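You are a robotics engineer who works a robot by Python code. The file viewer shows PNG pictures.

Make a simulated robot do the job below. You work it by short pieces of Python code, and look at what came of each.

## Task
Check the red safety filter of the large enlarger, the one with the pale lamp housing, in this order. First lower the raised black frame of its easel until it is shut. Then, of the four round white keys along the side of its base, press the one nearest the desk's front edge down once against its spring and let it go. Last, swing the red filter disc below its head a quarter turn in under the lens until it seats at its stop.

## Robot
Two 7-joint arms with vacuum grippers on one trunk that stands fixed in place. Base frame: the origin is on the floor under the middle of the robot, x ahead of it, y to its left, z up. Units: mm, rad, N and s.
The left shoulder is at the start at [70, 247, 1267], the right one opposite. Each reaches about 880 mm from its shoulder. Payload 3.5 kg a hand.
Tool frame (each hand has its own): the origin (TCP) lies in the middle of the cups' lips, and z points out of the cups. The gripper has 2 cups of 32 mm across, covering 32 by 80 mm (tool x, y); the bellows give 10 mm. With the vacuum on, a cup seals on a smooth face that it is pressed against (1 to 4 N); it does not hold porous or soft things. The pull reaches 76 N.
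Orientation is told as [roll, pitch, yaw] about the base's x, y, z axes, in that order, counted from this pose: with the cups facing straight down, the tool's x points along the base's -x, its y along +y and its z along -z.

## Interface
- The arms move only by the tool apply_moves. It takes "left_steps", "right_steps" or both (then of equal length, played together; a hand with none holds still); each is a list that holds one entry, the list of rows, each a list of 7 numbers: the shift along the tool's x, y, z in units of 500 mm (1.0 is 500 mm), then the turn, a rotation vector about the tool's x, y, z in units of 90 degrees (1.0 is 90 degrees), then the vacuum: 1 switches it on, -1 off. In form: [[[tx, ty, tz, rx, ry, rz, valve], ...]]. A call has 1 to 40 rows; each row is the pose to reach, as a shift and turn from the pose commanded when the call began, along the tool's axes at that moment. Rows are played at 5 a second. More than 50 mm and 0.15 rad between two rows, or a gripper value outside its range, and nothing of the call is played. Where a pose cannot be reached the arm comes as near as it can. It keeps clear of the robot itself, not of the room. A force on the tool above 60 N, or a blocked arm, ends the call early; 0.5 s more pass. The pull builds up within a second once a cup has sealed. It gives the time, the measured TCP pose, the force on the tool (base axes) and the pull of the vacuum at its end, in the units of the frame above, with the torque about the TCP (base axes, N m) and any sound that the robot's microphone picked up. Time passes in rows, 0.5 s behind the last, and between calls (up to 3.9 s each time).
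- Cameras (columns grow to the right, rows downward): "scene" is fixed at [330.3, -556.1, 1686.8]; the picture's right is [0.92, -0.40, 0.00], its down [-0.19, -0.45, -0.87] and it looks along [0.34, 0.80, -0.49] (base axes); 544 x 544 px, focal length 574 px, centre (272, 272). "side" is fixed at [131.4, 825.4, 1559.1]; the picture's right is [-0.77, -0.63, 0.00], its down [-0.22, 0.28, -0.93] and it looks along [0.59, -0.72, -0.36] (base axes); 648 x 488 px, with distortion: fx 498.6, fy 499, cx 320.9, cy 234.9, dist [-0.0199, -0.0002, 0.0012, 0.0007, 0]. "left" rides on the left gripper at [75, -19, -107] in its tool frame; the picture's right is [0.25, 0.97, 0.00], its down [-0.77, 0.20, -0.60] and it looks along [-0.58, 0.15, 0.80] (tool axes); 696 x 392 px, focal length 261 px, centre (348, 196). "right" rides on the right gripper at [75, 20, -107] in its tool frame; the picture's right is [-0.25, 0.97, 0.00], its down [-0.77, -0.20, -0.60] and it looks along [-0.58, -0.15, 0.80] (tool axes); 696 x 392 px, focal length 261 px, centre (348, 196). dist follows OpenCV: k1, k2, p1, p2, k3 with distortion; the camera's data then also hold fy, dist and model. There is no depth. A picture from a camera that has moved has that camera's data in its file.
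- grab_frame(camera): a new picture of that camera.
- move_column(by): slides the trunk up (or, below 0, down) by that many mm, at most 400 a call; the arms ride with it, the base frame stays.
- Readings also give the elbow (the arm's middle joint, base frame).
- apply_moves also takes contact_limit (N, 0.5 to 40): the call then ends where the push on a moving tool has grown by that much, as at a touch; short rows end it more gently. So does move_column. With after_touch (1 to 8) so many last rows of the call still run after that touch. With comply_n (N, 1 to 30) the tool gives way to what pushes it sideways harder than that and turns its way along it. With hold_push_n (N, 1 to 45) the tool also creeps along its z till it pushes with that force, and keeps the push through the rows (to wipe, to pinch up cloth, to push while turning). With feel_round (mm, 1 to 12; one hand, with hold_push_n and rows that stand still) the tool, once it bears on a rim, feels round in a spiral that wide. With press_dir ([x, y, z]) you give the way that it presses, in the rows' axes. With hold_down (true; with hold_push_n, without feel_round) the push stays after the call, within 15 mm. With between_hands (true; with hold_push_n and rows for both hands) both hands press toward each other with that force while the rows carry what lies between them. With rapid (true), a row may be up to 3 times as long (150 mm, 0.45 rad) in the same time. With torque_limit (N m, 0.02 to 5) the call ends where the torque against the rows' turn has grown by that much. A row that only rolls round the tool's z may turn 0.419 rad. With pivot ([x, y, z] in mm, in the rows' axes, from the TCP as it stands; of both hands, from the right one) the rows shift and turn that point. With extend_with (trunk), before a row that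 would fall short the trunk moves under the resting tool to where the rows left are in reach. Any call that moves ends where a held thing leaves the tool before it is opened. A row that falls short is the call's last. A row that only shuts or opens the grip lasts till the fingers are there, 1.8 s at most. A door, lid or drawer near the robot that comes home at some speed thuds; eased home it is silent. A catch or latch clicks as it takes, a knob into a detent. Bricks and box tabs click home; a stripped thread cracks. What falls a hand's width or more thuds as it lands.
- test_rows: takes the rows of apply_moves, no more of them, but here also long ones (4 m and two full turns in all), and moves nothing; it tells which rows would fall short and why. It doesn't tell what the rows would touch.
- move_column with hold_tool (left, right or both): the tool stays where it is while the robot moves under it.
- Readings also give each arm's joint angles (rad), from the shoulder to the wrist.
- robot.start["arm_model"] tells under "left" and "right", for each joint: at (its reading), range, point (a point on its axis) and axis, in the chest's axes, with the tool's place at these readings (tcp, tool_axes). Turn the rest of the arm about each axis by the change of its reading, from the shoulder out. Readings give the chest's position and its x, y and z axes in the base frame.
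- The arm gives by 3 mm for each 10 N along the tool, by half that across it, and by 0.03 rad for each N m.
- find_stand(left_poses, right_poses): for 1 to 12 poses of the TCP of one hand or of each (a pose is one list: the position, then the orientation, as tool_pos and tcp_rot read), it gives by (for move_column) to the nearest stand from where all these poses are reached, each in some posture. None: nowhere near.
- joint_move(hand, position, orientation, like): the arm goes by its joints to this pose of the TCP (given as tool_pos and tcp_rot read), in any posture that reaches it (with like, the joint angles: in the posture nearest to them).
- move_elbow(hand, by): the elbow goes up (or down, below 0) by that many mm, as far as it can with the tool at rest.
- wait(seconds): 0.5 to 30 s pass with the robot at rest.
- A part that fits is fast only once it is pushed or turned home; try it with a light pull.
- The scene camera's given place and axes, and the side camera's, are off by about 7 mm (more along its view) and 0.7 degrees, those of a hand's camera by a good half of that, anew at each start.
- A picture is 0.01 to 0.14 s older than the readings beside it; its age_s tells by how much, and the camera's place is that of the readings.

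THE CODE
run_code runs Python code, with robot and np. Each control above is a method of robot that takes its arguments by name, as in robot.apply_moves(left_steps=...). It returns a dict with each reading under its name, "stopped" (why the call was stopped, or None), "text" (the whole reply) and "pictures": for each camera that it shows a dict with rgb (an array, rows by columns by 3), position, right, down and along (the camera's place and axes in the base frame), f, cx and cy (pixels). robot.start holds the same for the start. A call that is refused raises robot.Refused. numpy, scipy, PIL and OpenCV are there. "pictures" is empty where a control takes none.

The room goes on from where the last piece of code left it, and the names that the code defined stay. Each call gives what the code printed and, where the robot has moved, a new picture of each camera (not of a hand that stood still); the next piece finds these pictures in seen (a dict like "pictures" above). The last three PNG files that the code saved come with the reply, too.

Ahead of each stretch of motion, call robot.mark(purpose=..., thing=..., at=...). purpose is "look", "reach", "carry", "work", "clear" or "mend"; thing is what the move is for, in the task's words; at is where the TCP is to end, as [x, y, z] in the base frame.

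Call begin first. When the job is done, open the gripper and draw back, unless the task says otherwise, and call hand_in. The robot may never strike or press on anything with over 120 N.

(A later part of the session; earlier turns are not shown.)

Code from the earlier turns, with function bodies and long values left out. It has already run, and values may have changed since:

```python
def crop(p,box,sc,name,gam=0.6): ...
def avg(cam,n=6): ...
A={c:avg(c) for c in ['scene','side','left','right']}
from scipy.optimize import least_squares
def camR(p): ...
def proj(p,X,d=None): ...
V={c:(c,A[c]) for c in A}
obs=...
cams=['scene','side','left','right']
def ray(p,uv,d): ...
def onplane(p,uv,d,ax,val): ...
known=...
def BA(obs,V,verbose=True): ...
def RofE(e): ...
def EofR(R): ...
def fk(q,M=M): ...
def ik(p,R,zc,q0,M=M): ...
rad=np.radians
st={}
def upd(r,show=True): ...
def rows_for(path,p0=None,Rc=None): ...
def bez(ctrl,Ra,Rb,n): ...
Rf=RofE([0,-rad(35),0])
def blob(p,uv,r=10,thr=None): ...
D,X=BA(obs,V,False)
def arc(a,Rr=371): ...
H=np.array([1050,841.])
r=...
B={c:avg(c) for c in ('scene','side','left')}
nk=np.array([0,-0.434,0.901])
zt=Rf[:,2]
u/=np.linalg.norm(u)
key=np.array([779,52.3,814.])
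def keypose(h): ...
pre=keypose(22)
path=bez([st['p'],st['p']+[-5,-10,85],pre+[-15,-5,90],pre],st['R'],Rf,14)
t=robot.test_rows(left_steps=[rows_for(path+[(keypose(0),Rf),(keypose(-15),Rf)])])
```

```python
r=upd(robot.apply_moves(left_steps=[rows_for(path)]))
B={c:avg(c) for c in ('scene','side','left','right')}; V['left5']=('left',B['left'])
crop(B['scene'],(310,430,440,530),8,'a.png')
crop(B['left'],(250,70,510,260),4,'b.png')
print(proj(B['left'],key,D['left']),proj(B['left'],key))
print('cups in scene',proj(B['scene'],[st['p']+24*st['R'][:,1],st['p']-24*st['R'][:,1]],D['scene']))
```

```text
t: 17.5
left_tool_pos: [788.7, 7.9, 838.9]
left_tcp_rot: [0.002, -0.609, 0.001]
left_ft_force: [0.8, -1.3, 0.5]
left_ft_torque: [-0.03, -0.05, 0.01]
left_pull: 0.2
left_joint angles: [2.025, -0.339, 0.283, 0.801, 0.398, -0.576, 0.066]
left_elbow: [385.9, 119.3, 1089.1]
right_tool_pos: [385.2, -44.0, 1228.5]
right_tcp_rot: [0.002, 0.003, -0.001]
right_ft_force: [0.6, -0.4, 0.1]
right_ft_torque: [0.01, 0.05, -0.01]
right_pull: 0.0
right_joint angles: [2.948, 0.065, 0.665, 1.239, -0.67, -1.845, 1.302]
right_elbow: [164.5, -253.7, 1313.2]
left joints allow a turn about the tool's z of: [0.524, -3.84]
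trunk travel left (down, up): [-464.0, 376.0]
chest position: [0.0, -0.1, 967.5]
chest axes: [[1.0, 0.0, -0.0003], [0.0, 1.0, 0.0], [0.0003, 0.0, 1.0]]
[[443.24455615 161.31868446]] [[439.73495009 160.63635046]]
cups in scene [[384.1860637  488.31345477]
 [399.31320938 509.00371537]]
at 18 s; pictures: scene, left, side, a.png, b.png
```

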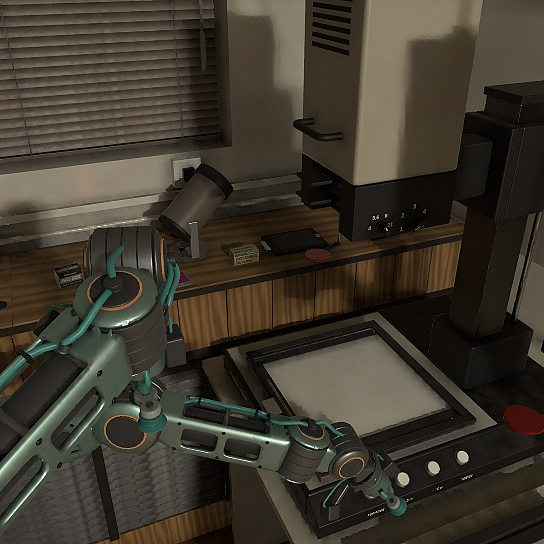

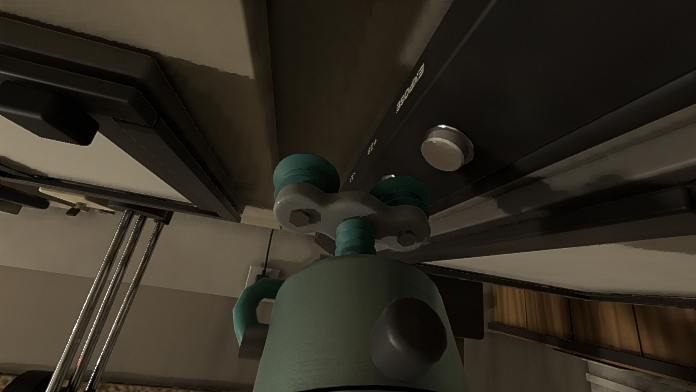

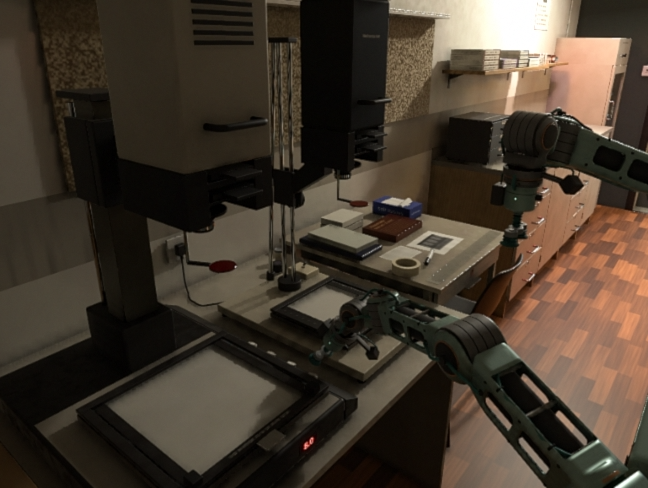

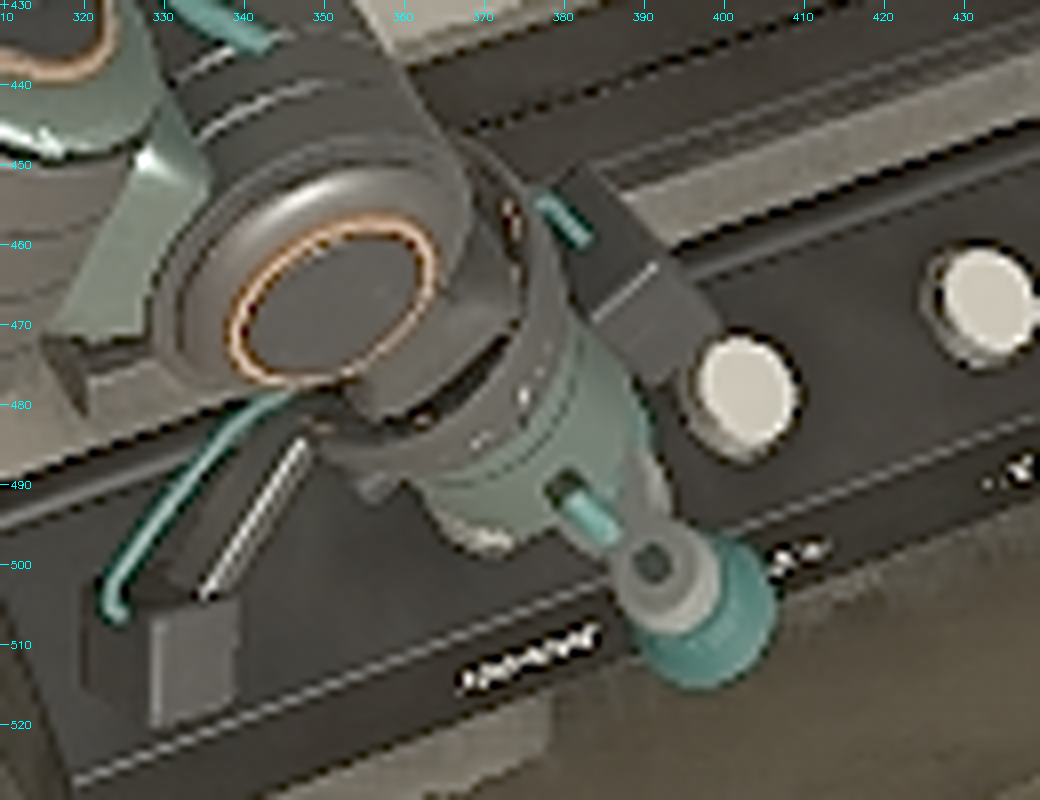

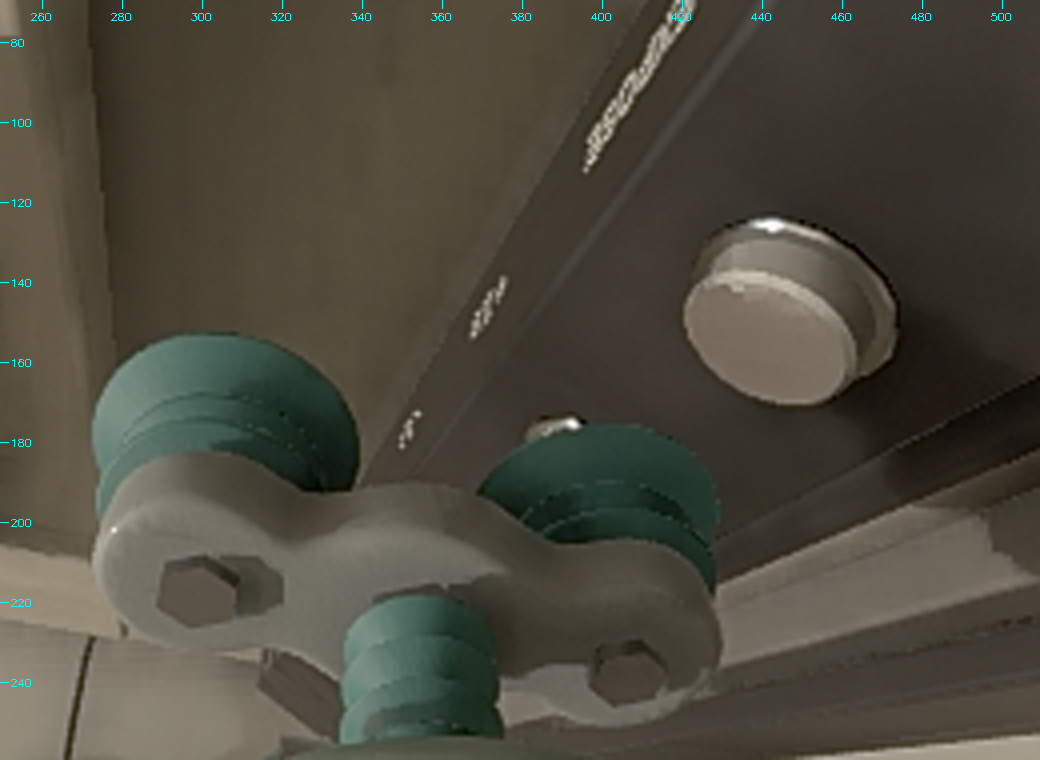

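```python
obs['key1']['left5']=(441.8,154.8)
known.append(('scene',(st['p']-24*st['R'][:,1]).tolist(),(397.9,506.9)))
lipobs=[(-24,(272.7,178)),(-24,(302,152.6)),(-24,(339.3,180)),(-24,(326,160.5)),(-24,(281,160.5)),(24,(403,175.3)),(24,(429.3,198)),(24,(372,190.5)),(24,(422,182.5))]
p5=st['p'].copy(); R5=st['R'].copy(); th=np.linspace(0,2*np.pi,720)
def lipres(d):
    out=[]
    for s in (-24,24):
        c=proj(V['left5'][1],p5+np.c_[16*np.cos(th),s+16*np.sin(th),0*th]@R5.T,d).astype(np.float64)
        m=c[:-1].mean(0); ang=np.arctan2(*(c[:-1]-m).T); rr=np.hypot(*(c[:-1]-m).T)
        for s2,uv in lipobs:
            if s2==s: out.append(np.hypot(*(uv-m))-np.interp(np.arctan2(*(uv-m)),ang,rr,period=2*np.pi))
    return np.array(out)
print(lipres(D['left']).round(1),lipres(np.zeros(6)).round(1))
def BA2(verbose=False):
    names=list(obs); views=[w for w in V if V[w][0] in('left','right') and any(w in obs[n] for n in names)]
    nv=len(views)
    def res(v):
        Dd=v[:24].reshape(4,6); E=v[24:24+6*nv].reshape(nv,6); Y=v[24+6*nv:].reshape(-1,3); r=[]
        for w in V:
            idx=[i for i,n in enumerate(names) if w in obs[n]]
            if not idx: continue
            c,p=V[w]; d=Dd[cams.index(c)]+(E[views.index(w)] if w in views else 0)
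            r+=list(((proj(p,Y[idx],d)-[obs[names[i]][w] for i in idx])/0.7).ravel())
        for w,x,uv in known:
            c,p=V[w]; r+=list((proj(p,x,Dd[cams.index(c)])[0]-uv)/0.6)
        r+=list(lipres(Dd[2])/1.0)
        for j in range(4):
            s=1 if j<2 else .55
            r+=list(Dd[j,:3]/(np.array([5,5,8])*s))+list(Dd[j,3:]/(0.009*s))
        r+=list((E/np.array([.7,.7,.7,.002,.002,.002])).ravel())
        return np.array(r)
    v0=np.r_[np.zeros(24+6*nv),np.concatenate([X.get(n,[800,250,1100.]) for n in names])]
    xs=np.r_[np.tile([1,1,1,.001,.001,.001],4+nv),np.ones(3*len(names))]
    o=least_squares(res,v0,x_scale=xs); o=least_squares(res,o.x,loss='soft_l1',f_scale=1.5,x_scale=xs)
    return dict(zip(cams,o.x[:24].reshape(4,6))),dict(zip(names,o.x[24+6*nv:].reshape(-1,3)))
D,X=BA2()
for c in cams: print(c,D[c].round(4))
print(lipres(D['left']).round(1))
for k in ('tabR','paperFR','key1','key2','key4','disc','pivot','headBotFL'): print(k,X[k].round(1))
```

```text
[-1.   2.1  2.6  2.3  0.3  2.   2.  -1.4  2.4] [-7.8  2.   8.2  5.8 -3.9  2.3  5.9 -5.3  5.1]
scene [-5.7472  4.4712 -1.1294 -0.006   0.0067  0.0016]
side [ 0.3877  0.7728 10.9819  0.0029 -0.0075 -0.0056]
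left [-4.0855  0.5913 -1.151  -0.0002 -0.0041 -0.0021]
right [-1.7381  1.0412 -0.6259 -0.002   0.0032  0.0002]
[ 0.3  0.5  0.6 -0.   0.1  0.4 -0.3 -0.6 -0.4]
tabR [ 718.2  270.1 1040.9]
paperFR [710.8 110.8 836. ]
key1 [780.4  51.  811.3]
key2 [848.9  51.1 812.5]
key4 [988.4  50.4 812. ]
disc [ 778.5  299.5 1187.6]
pivot [ 839.4  328.3 1187. ]
headBotFL [ 773.4  364.7 1272.9]
at 18 s; pictures: none, as the robot has not moved
```

```python
key=X['key1'].copy()
robot.mark(purpose='work',thing='round white key nearest the front edge',at=keypose(-11).tolist())
path=[(keypose(h),Rf) for h in [18,13,8,4,1]+list(np.arange(-2,-21,-2.))]
r=upd(robot.apply_moves(left_steps=[rows_for(path)],contact_limit=10))
print('depth',(st['p']-keypose(0))@nk)
g=robot.grab_frame(camera='left')['pictures']['left']
crop(g,(330,130,490,260),6,'a.png')
```

```text
t: 20.9
left_tool_pos: [792.9, 17.2, 808.2]
left_tcp_rot: [0.006, -0.609, -0.008]
left_ft_force: [-0.7, -6.2, 3.9]
left_ft_torque: [0.19, 0.01, 0.05]
left_pull: 0.1
left_joint angles: [1.974, -0.326, 0.267, 0.805, 0.382, -0.527, 0.061]
left_elbow: [389.4, 123.9, 1072.5]
right_tool_pos: [385.2, -43.9, 1229.2]
right_tcp_rot: [0.002, 0.003, -0.001]
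right_ft_force: [-0.7, 1.4, 0.0]
right_ft_torque: [0.01, 0.0, 0.02]
right_pull: 0.0
right_joint angles: [2.946, 0.065, 0.665, 1.239, -0.67, -1.845, 1.302]
right_elbow: [164.5, -253.7, 1313.2]
left joints allow a turn about the tool's z of: [0.698, -4.363]
trunk travel left (down, up): [-464.0, 376.0]
chest position: [-0.3, 0.1, 968.0]
chest axes: [[1.0, 0.0002, 0.0003], [-0.0002, 1.0, 0.0009], [-0.0003, -0.0009, 1.0]]
heard: click
stopped in row 14 (left hand): the force on the tool changed by as much as was asked; the commanded pose now lies on the row's line, as far along as the tool got
depth -9.341728402239347
at 21 s; pictures: scene, left, side, a.png
```

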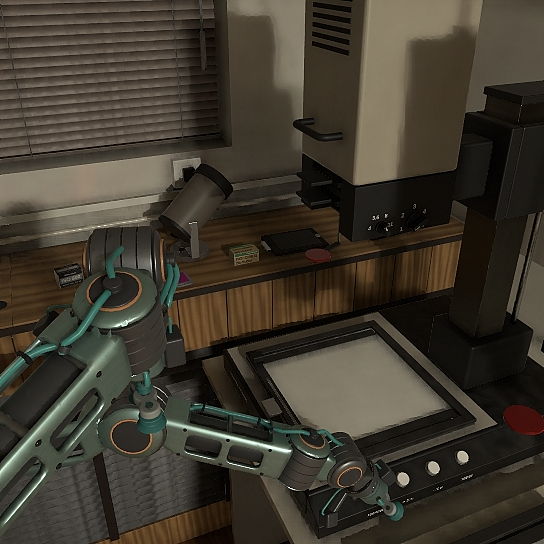

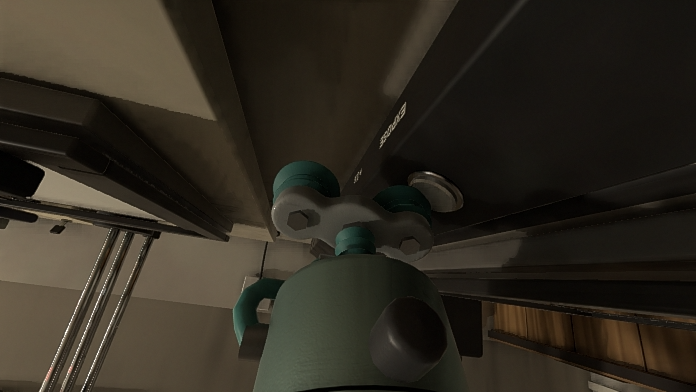

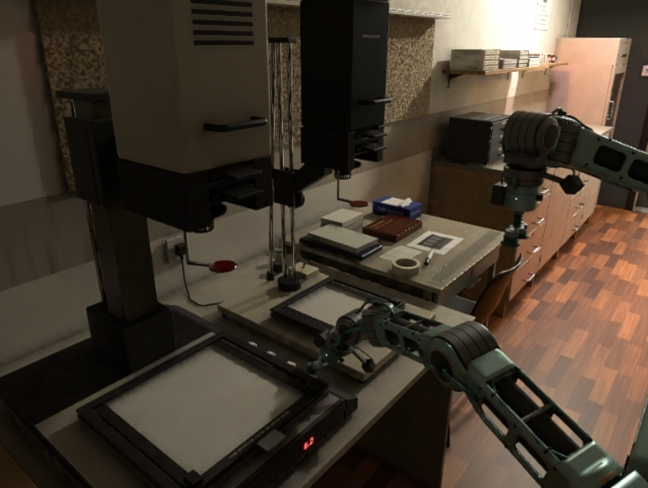

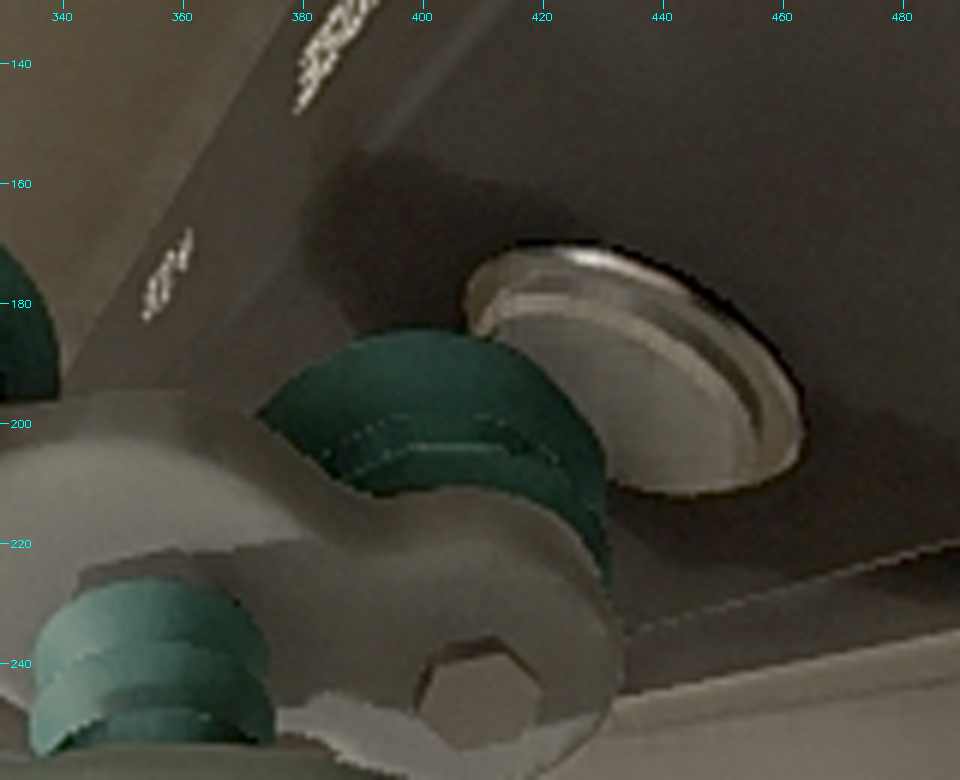

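```python
Pv=X['pivot'].copy(); Dc=X['disc'].copy(); zd=1186.
def discpose(th,psi,s,back=0):
    rr=np.linalg.norm((Dc-Pv)[:2]); C=np.r_[Pv[:2]+rr*np.array([np.cos(rad(th)),np.sin(rad(th))]),zd]
    R=RofE([0,-rad(86),rad(psi)]); d=np.array([np.cos(rad(psi)),np.sin(rad(psi)),0])
    return C-(25+back)*d+(s-24)*R[:,1],R
th0=np.degrees(np.arctan2(*(Dc-Pv)[[1,0]]))%360
pre,Rp=discpose(th0,-45,4,25); print(th0,pre)
p1=st['p']+nk*22
path=[(st['p']+nk*8,Rf),(p1,Rf)]+bez([p1,p1+[-20,-45,130],[625,370,1190],pre],Rf,Rp,19)
pts=np.array([[x,y,z] for x in(-16,0,16) for y in(-40,-20,0,20,40) for z in(0,-25)]+[[-50,y,z] for y in(-15,15) for z in(-65,-107)])
cl=[]
for p,R in path:
    w=p+pts@R.T; cl.append(np.hypot(np.maximum(np.linalg.norm(w[:,:2]-Dc[:2],axis=1)-25,0),w[:,2]-zd).min())
print(np.round(cl)); print(np.linalg.norm(np.diff([p for p,_ in path],axis=0),axis=1).round())
t=robot.test_rows(left_steps=[rows_for(path)]); print(t['text'])
if 'every row is in reach' in t['text'] and min(cl)>20:
    robot.mark(purpose='reach',thing='red filter disc',at=pre.tolist())
    r=upd(robot.apply_moves(left_steps=[rows_for(path)]))
    B={c:avg(c) for c in ('scene','side','left')}; V['left6']=('left',B['left'])
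    crop(B['scene'],(240,190,380,290),7,'a.png')
    crop(B['side'],(160,210,300,330),7,'b.png')
    crop(B['left'],(240,100,520,320),4,'c.png',0.5)
```

```text
205.24263830629096 [ 728.9775891   320.75843771 1186.        ]
[354. 349. 342. 331. 315. 294. 267. 235. 200. 166. 137. 107.  87.  63.  47.  43.  44.  45.  42.  34.  25.]
[14. 13. 16. 20. 26. 31. 37. 42. 46. 47. 47. 44. 40. 34. 27. 20. 14. 10.  9.  9.]
every row is in reach
t: 25.5
left_tool_pos: [729.0, 323.7, 1183.6]
left_tcp_rot: [-0.112, -1.508, -0.674]
left_ft_force: [-0.6, -0.3, -0.2]
left_ft_torque: [-0.01, 0.0, 0.05]
left_pull: 0.1
left_joint angles: [2.454, 0.677, 0.374, 1.098, -0.66, -0.522, -0.634]
left_elbow: [271.0, 462.3, 1169.2]
right_tool_pos: [385.0, -43.6, 1228.0]
right_tcp_rot: [0.0, 0.003, -0.001]
right_ft_force: [0.0, -0.6, -0.3]
right_ft_torque: [0.01, 0.01, 0.0]
right_pull: 0.1
right_joint angles: [2.948, 0.065, 0.665, 1.239, -0.67, -1.845, 1.3]
right_elbow: [164.5, -253.7, 1313.2]
left joints allow a turn about the tool's z of: [2.967, -5.061]
trunk travel left (down, up): [-464.0, 376.0]
chest position: [-0.1, 0.6, 968.7]
chest axes: [[1.0, 0.0, 0.0001], [0.0, 1.0, 0.0], [-0.0001, 0.0, 1.0]]
at 25 s; pictures: scene, left, side, a.png, b.png, c.png
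```

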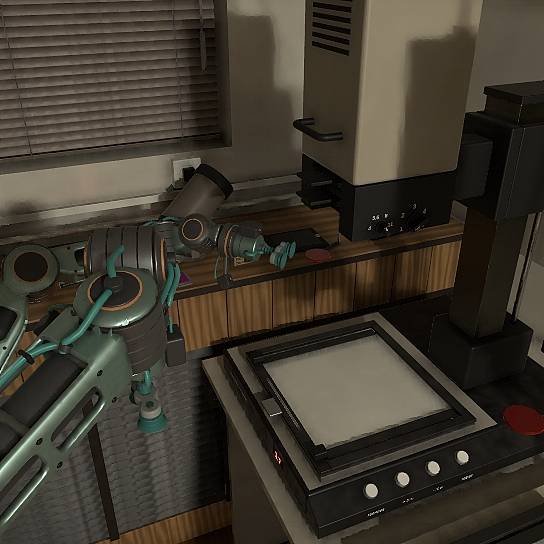

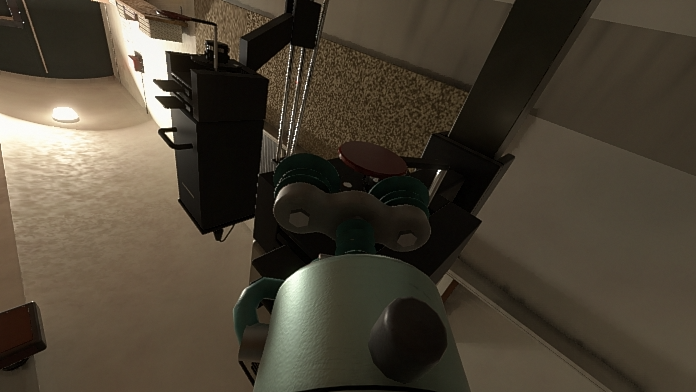

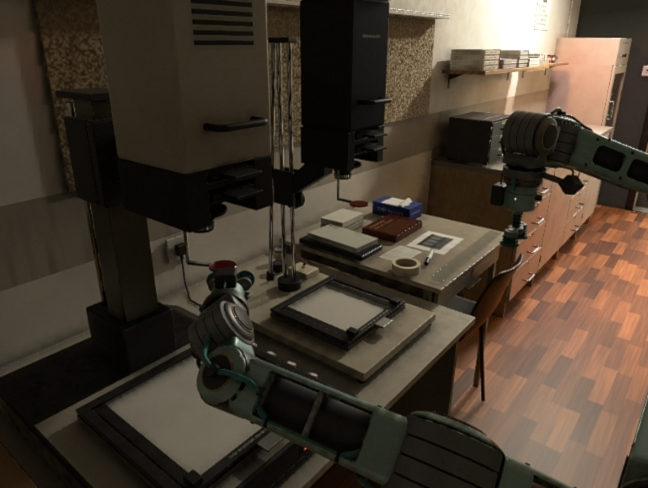

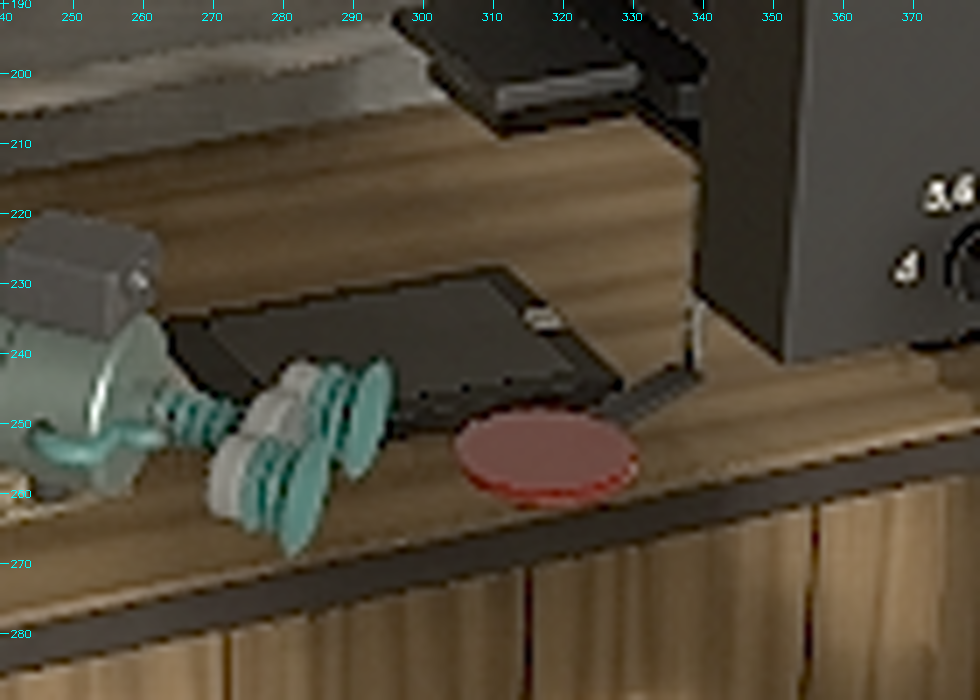

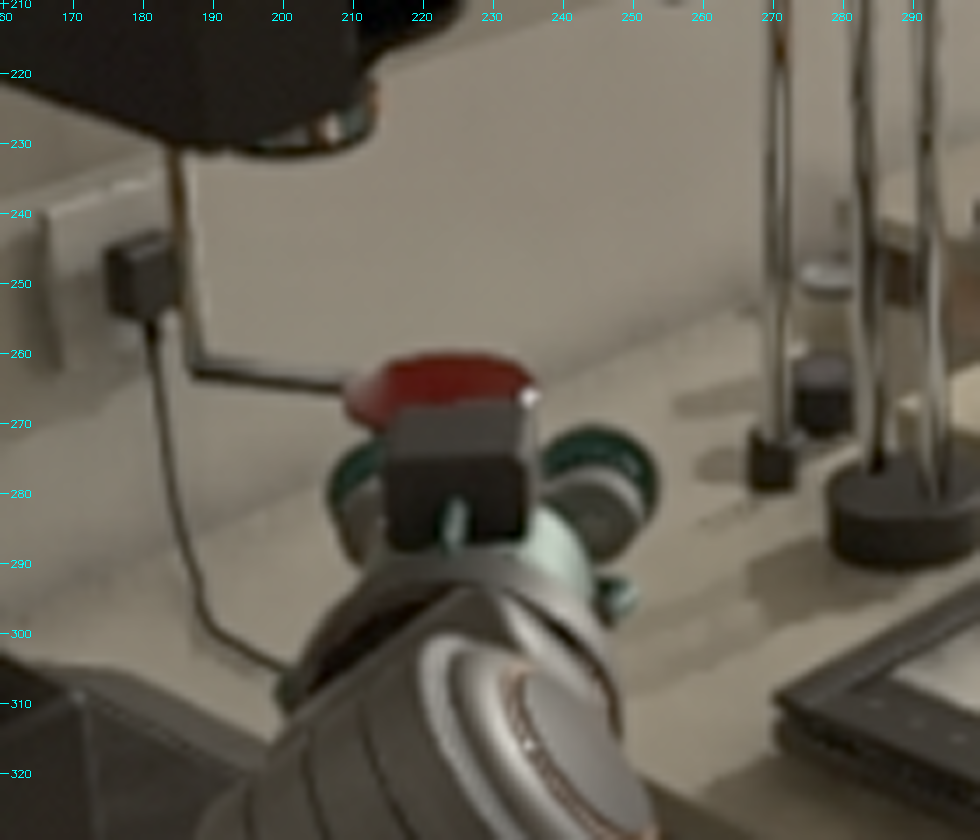

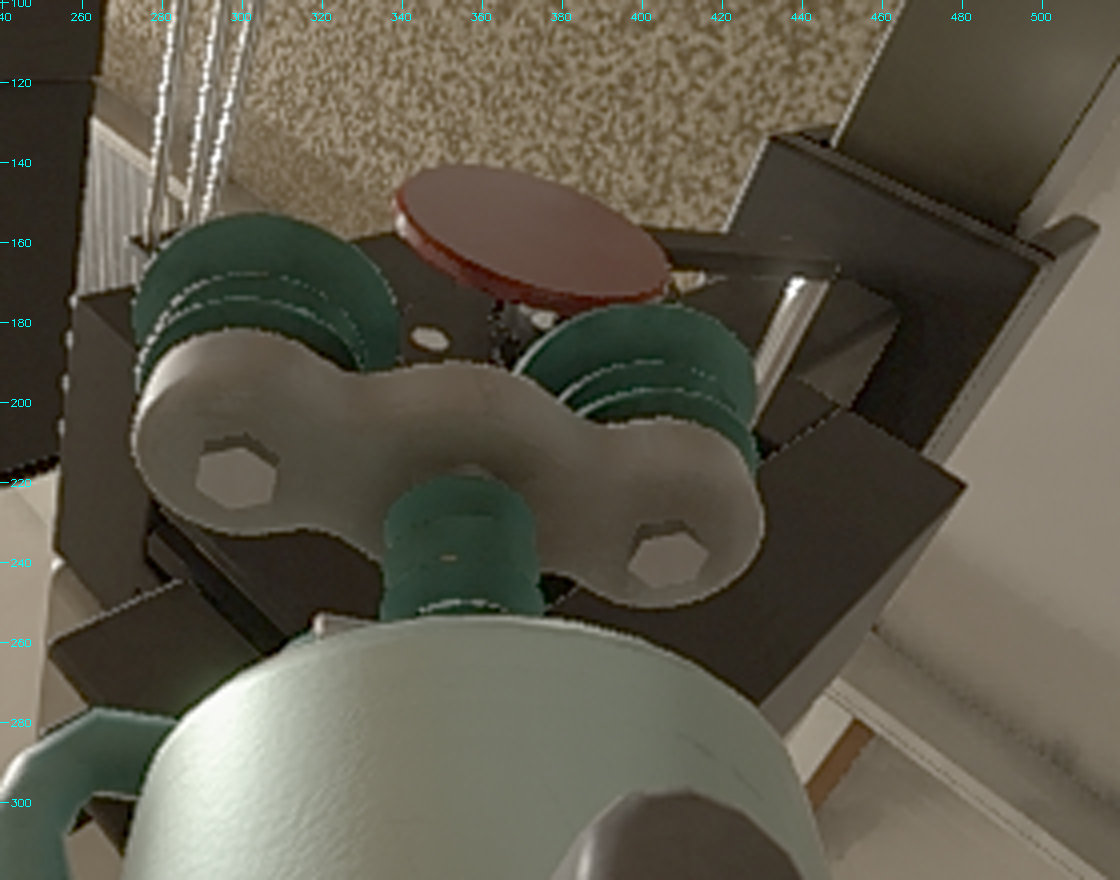

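```python
p6=V['left6'][1]
# underside outline of the disc -> circle fit
ol=np.array([(338.6,149),(344,142.8),(357,140.8),(377,144.8),(396,154),(406.5,168),(402,172.8),(386,174.6),(366,169.5),(349,160.8)])
def f(v):
    return [np.linalg.norm(onplane(p6,uv,D['left'],2,v[2])[:2]-v[:2])-25 for uv in ol]
o=least_squares(f,Dc); print(o.x,o.fun.round(1))
print('pivot',onplane(p6,(443,167),D['left'],2,o.x[2]),Pv)
print('scene cups',proj(B['scene'],[st['p']+24*st['R'][:,1],st['p']-24*st['R'][:,1]],D['scene']),'obs (292.7,249.7) (283.4,260)')
print('lens',onplane(A['side'],(202.5,227),D['side'],1,269))
swing=[discpose(th0,-45,4,b) for b in (12,0)]+[discpose(th0+a,-45+55*a/90,4-8*a/90) for a in np.arange(7.5,90.1,7.5)]
print(np.array([p for p,_ in swing]).round())
print(robot.test_rows(left_steps=[rows_for(swing+[discpose(th0+108,12,-4)])])['text'])
```

```text
[ 782.84023526  295.35869383 1187.3311148 ] [ 0.6 -0.5 -0.2  0.1  0.2  0.1 -0.3  0.1 -0.2  0. ]
pivot [ 833.54746747  328.81202393 1187.3311148 ] [ 839.40085762  328.27013536 1187.00854587]
scene cups [[293.03659649 250.72774786]
 [284.11221157 261.33028997]] obs (292.7,249.7) (283.4,260)
lens [ 865.7706842   269.         1232.32216815]
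[[ 738.  312. 1186.]
 [ 747.  303. 1186.]
 [ 750.  292. 1186.]
 [ 755.  282. 1186.]
 [ 761.  273. 1186.]
 [ 768.  264. 1186.]
 [ 777.  256. 1186.]
 [ 786.  250. 1186.]
 [ 795.  244. 1186.]
 [ 805.  240. 1186.]
 [ 816.  237. 1186.]
 [ 827.  235. 1186.]
 [ 838.  235. 1186.]
 [ 848.  235. 1186.]]
every row is in reach
at 25 s; pictures: scene, side
```

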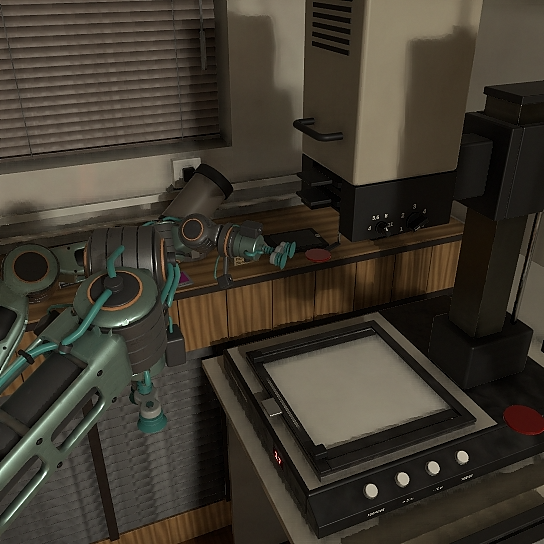

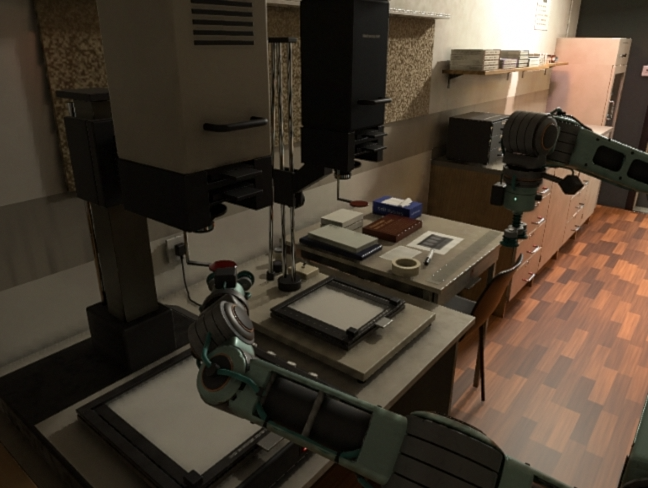

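```python
pe,Re=swing[-1]; dv=np.array([np.cos(rad(12)),np.sin(rad(12)),0])
path=swing+[(pe+dv*k,Re) for k in np.arange(3,25,3.)]
robot.mark(purpose='work',thing='red filter disc',at=(pe+dv*8).tolist())
r=upd(robot.apply_moves(left_steps=[rows_for(path)],contact_limit=6))
B={c:avg(c,4) for c in ('scene','side','left')}; V['left7']=('left',B['left'])
crop(B['scene'],(280,200,420,300),7,'a.png')
crop(B['side'],(160,200,300,320),7,'b.png')
crop(B['left'],(240,100,520,320),4,'c.png',0.5)
```

```text
t: 34.2
left_tool_pos: [866.9, 238.9, 1185.2]
left_tcp_rot: [0.024, -1.505, 0.159]
left_ft_force: [-4.7, -3.5, 0.1]
left_ft_torque: [-0.02, -0.03, 0.08]
left_pull: 0.1
left_joint angles: [2.314, 0.021, 0.337, 0.817, 0.405, 0.072, -0.223]
left_elbow: [352.1, 244.1, 1188.1]
right_tool_pos: [385.5, -43.6, 1229.1]
right_tcp_rot: [0.002, 0.002, -0.001]
right_ft_force: [-0.2, -0.2, 0.9]
right_ft_torque: [-0.02, -0.01, 0.01]
right_pull: 0.1
right_joint angles: [2.948, 0.065, 0.665, 1.239, -0.67, -1.845, 1.3]
right_elbow: [164.5, -253.7, 1313.2]
left joints allow a turn about the tool's z of: [2.618, -5.411]
trunk travel left (down, up): [-463.0, 377.0]
chest position: [-0.5, 0.1, 968.7]
chest axes: [[1.0, 0.0, 0.0005], [0.0, 1.0, 0.0006], [-0.0005, -0.0006, 1.0]]
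stopped in row 22 (left hand): the force on the tool changed by as much as was asked; the commanded pose now lies on the row's line, as far along as the tool got
at 34 s; pictures: scene, left, side, a.png, b.png, c.png
```

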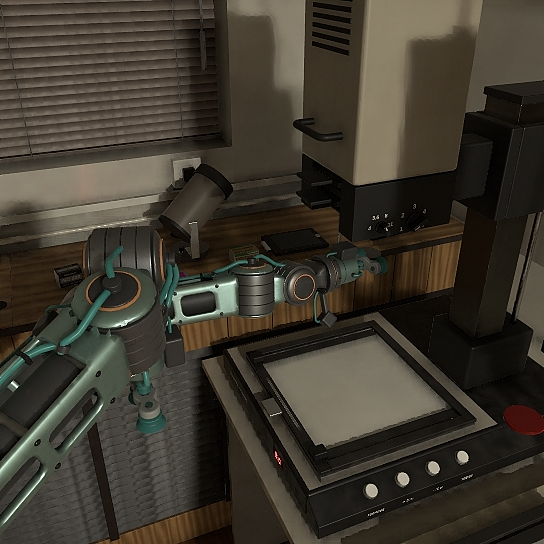

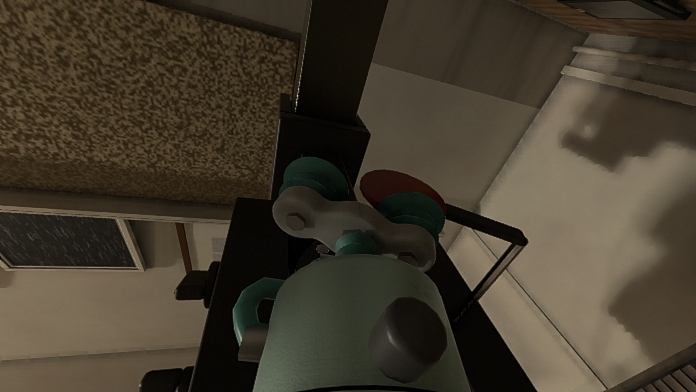

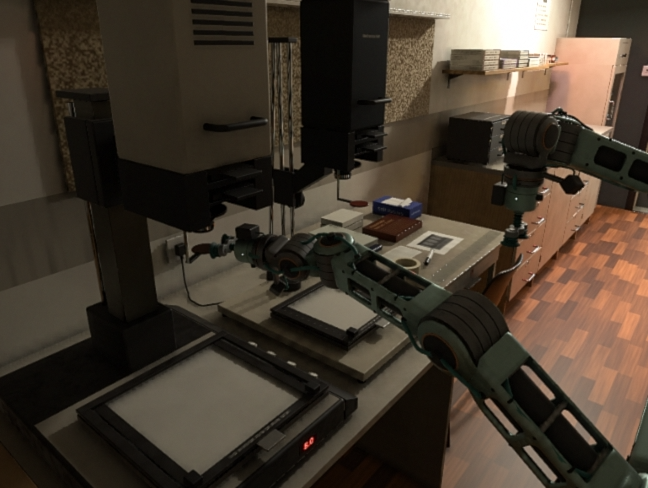

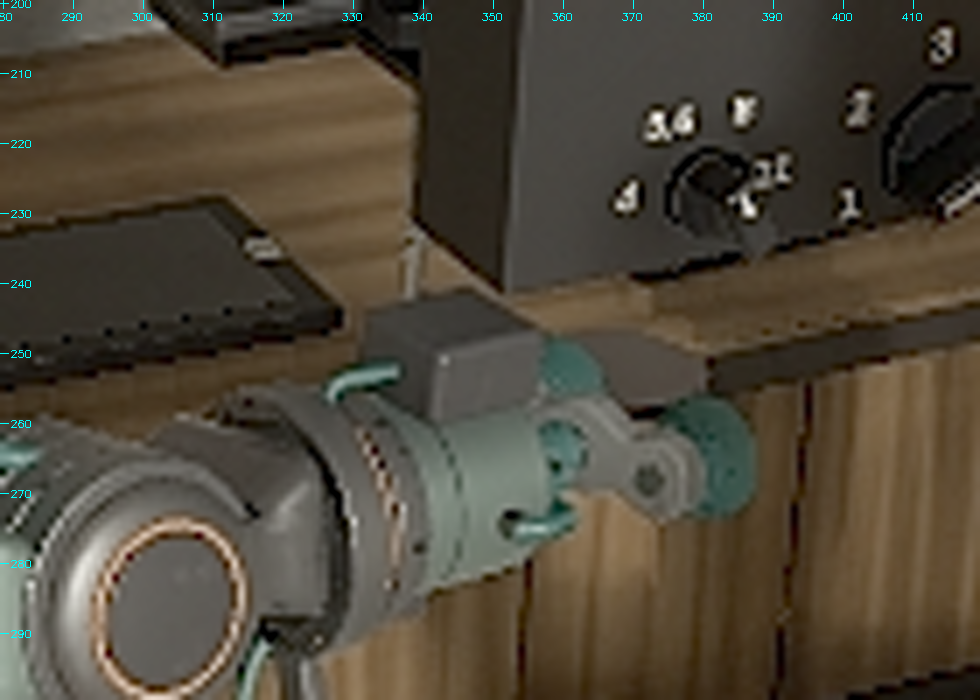

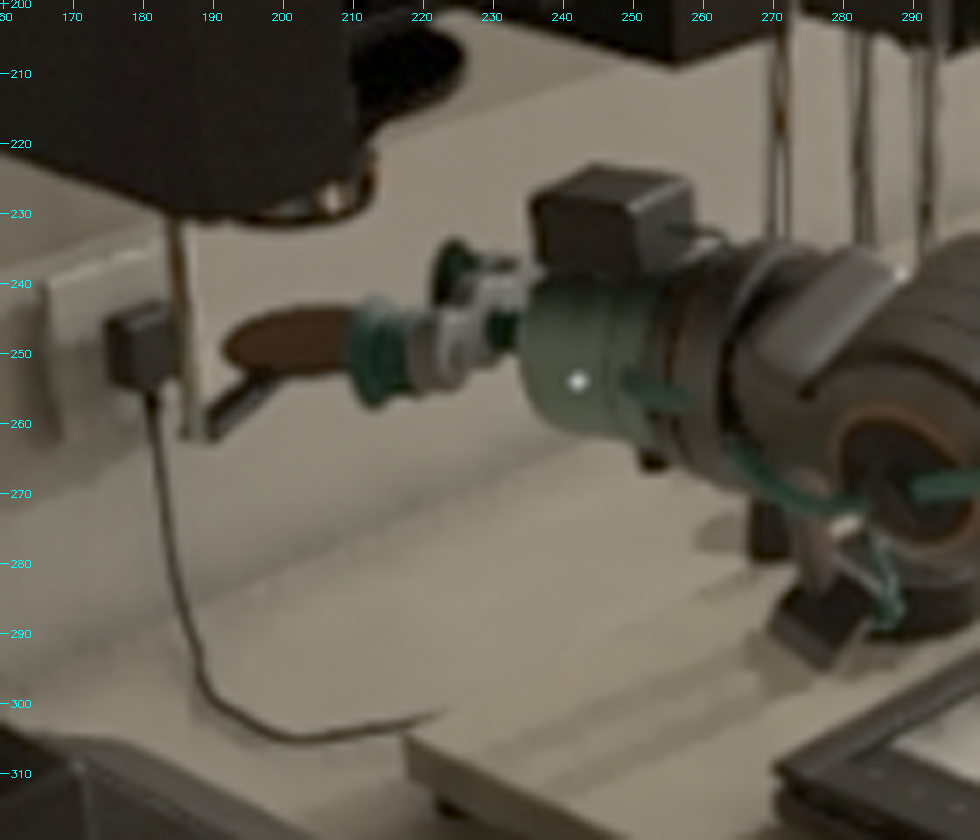

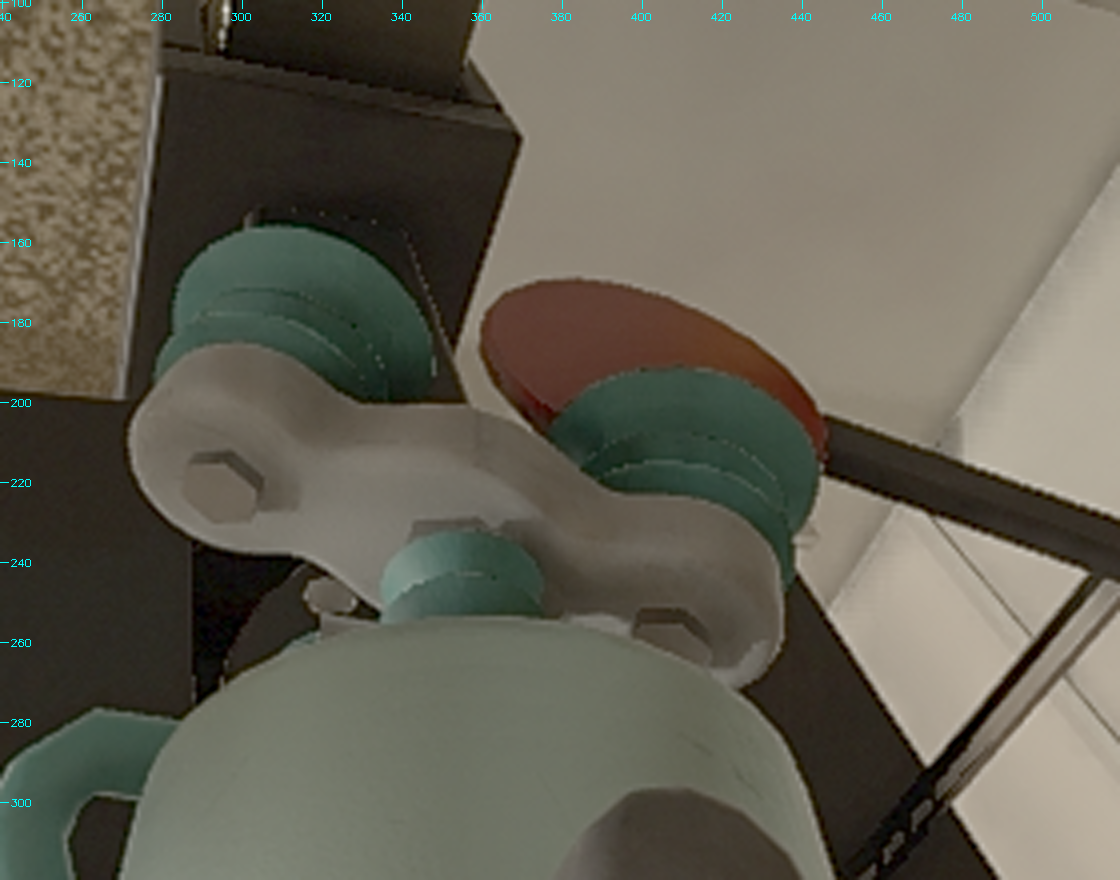

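```python
p7=V['left7'][1]
ol2=np.array([(360,183),(364,174),(374,170),(385,169.2),(402,172),(420,180.5),(436,192.5),(445,203)])
def fitc(p,ol,z,R=24):
    o=least_squares(lambda v:[np.linalg.norm(onplane(p,uv,D['left'],2,z)[:2]-v[:2])-v[2] for uv in ol],[*onplane(p,ol.mean(0),D['left'],2,z)[:2],R]); return o.x
c0=fitc(p6,ol,1184.5); c1=fitc(p7,ol2,1184.5); print(c0,c1,onplane(p7,(520,236),D['left'],2,1184.5))
ang=lambda c: np.degrees(np.arctan2(c[1]-Pv[1],c[0]-Pv[0]))%360
print(ang(c0),ang(c1))
c=onplane(A['side'],(204.3,248.4),D['side'],2,1187); print(c,ang(c))
```

```text
[776.88735969 298.97677214  24.00689479] [869.60765602 268.01772556  24.29265315] [ 838.66172124  324.5719311  1184.5       ]
205.1074412013074 296.6263293368186
[ 869.23873321  266.80781288 1187.        ] 295.895002466254
at 34 s; pictures: none, as the robot has not moved
```

```python
end=st['p']-200*np.array([np.cos(rad(11)),np.sin(rad(11)),0])
robot.mark(purpose='clear',thing='red filter disc',at=end.tolist())
path=[(st['p']+(end-st['p'])*s,st['R']) for s in (.03,.07,.13,.23,.38,.56,.73,.87,.96,1)]
r=upd(robot.apply_moves(left_steps=[rows_for(path)]))
B={c:avg(c,4) for c in ('scene','side','left')}
crop(B['scene'],(220,200,520,544),3,'a.png')
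crop(B['side'],(160,200,300,320),7,'b.png')
crop(B['left'],(280,60,440,200),6,'c.png',0.5)
print([proj(B[c],[869.3,267.4,1186.5],D[c]).round(1) for c in B])
```

```text
t: 36.6
left_tool_pos: [670.0, 206.5, 1185.6]
left_tcp_rot: [0.059, -1.501, 0.119]
left_ft_force: [1.1, 0.8, -1.0]
left_ft_torque: [-0.01, -0.03, -0.01]
left_pull: 0.0
left_joint angles: [2.866, 0.101, 0.445, 1.765, 0.641, 0.375, 0.061]
left_elbow: [193.9, 270.9, 1304.0]
right_tool_pos: [385.1, -42.6, 1228.7]
right_tcp_rot: [0.002, 0.003, -0.001]
right_ft_force: [0.3, 0.5, -0.5]
right_ft_torque: [0.0, -0.01, -0.01]
right_pull: 0.1
right_joint angles: [2.948, 0.065, 0.665, 1.241, -0.67, -1.845, 1.3]
right_elbow: [164.5, -253.7, 1313.2]
left joints allow a turn about the tool's z of: [2.269, -3.316]
trunk travel left (down, up): [-463.0, 377.0]
chest position: [0.1, 0.6, 968.7]
chest axes: [[1.0, 0.0, -0.0001], [0.0, 1.0, 0.0], [0.0001, 0.0, 1.0]]
[array([[368.2, 253.8]]), array([[204.1, 248.7]]), array([[367.7, 103.6]])]
at 37 s; pictures: scene, left, side, a.png, b.png, c.png
```

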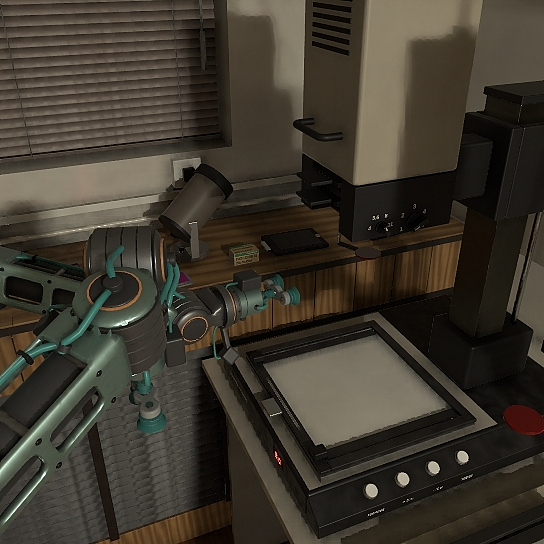

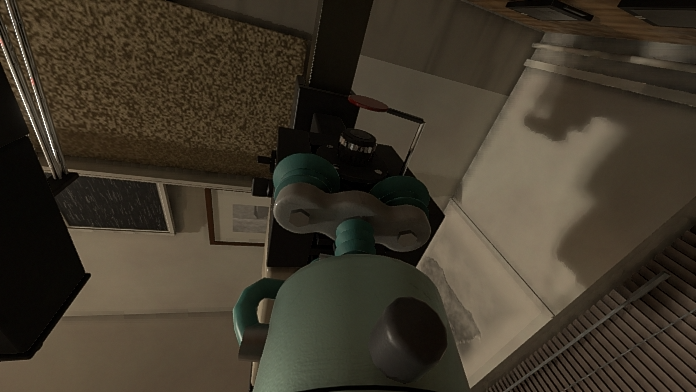

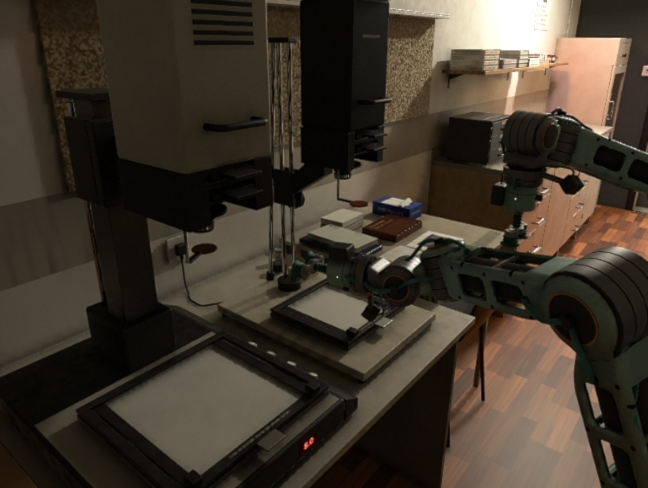

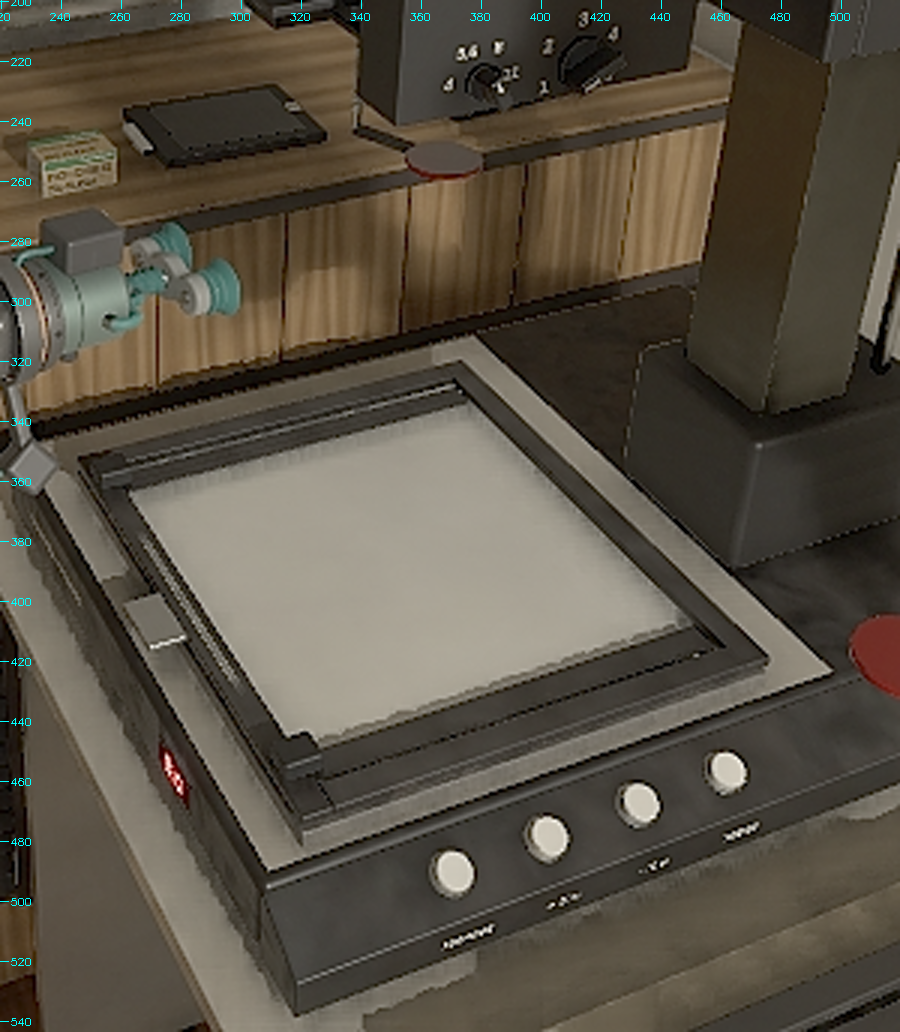

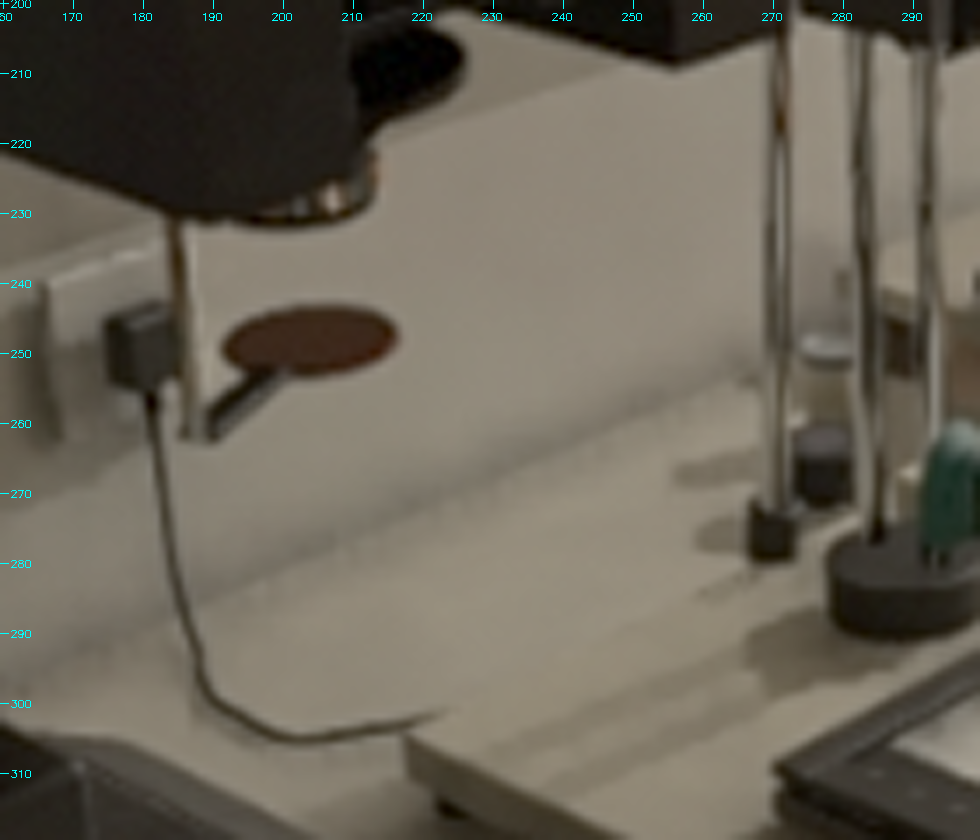

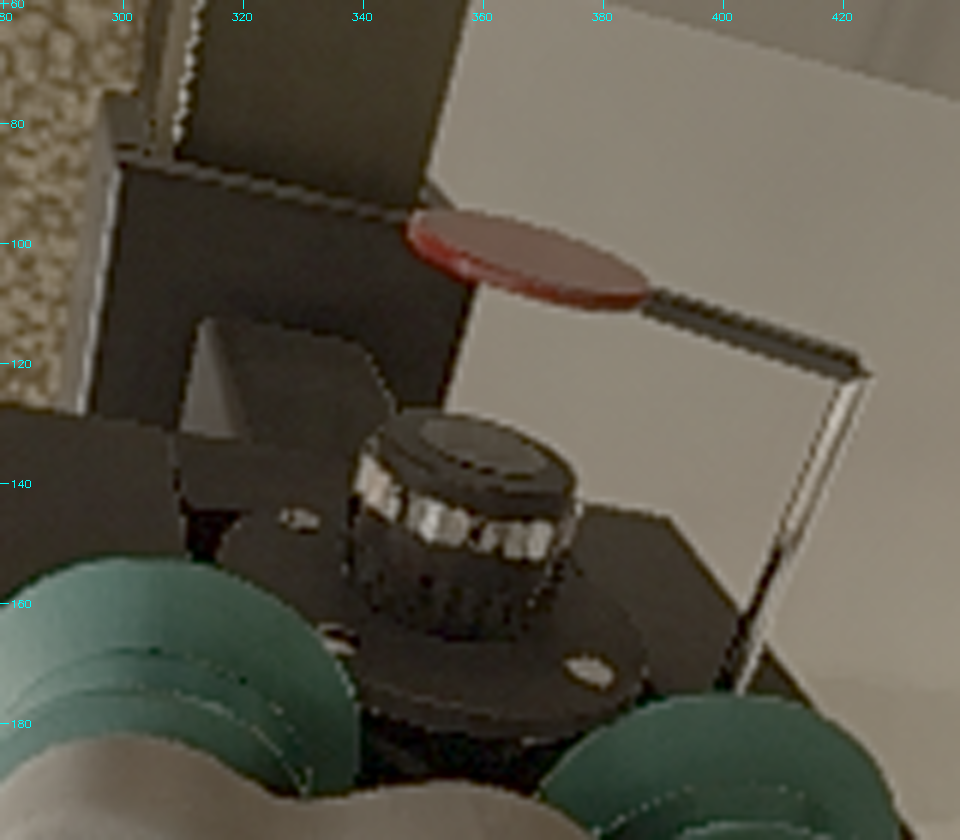

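Request:
hand_in()

```text
Handed in.
```

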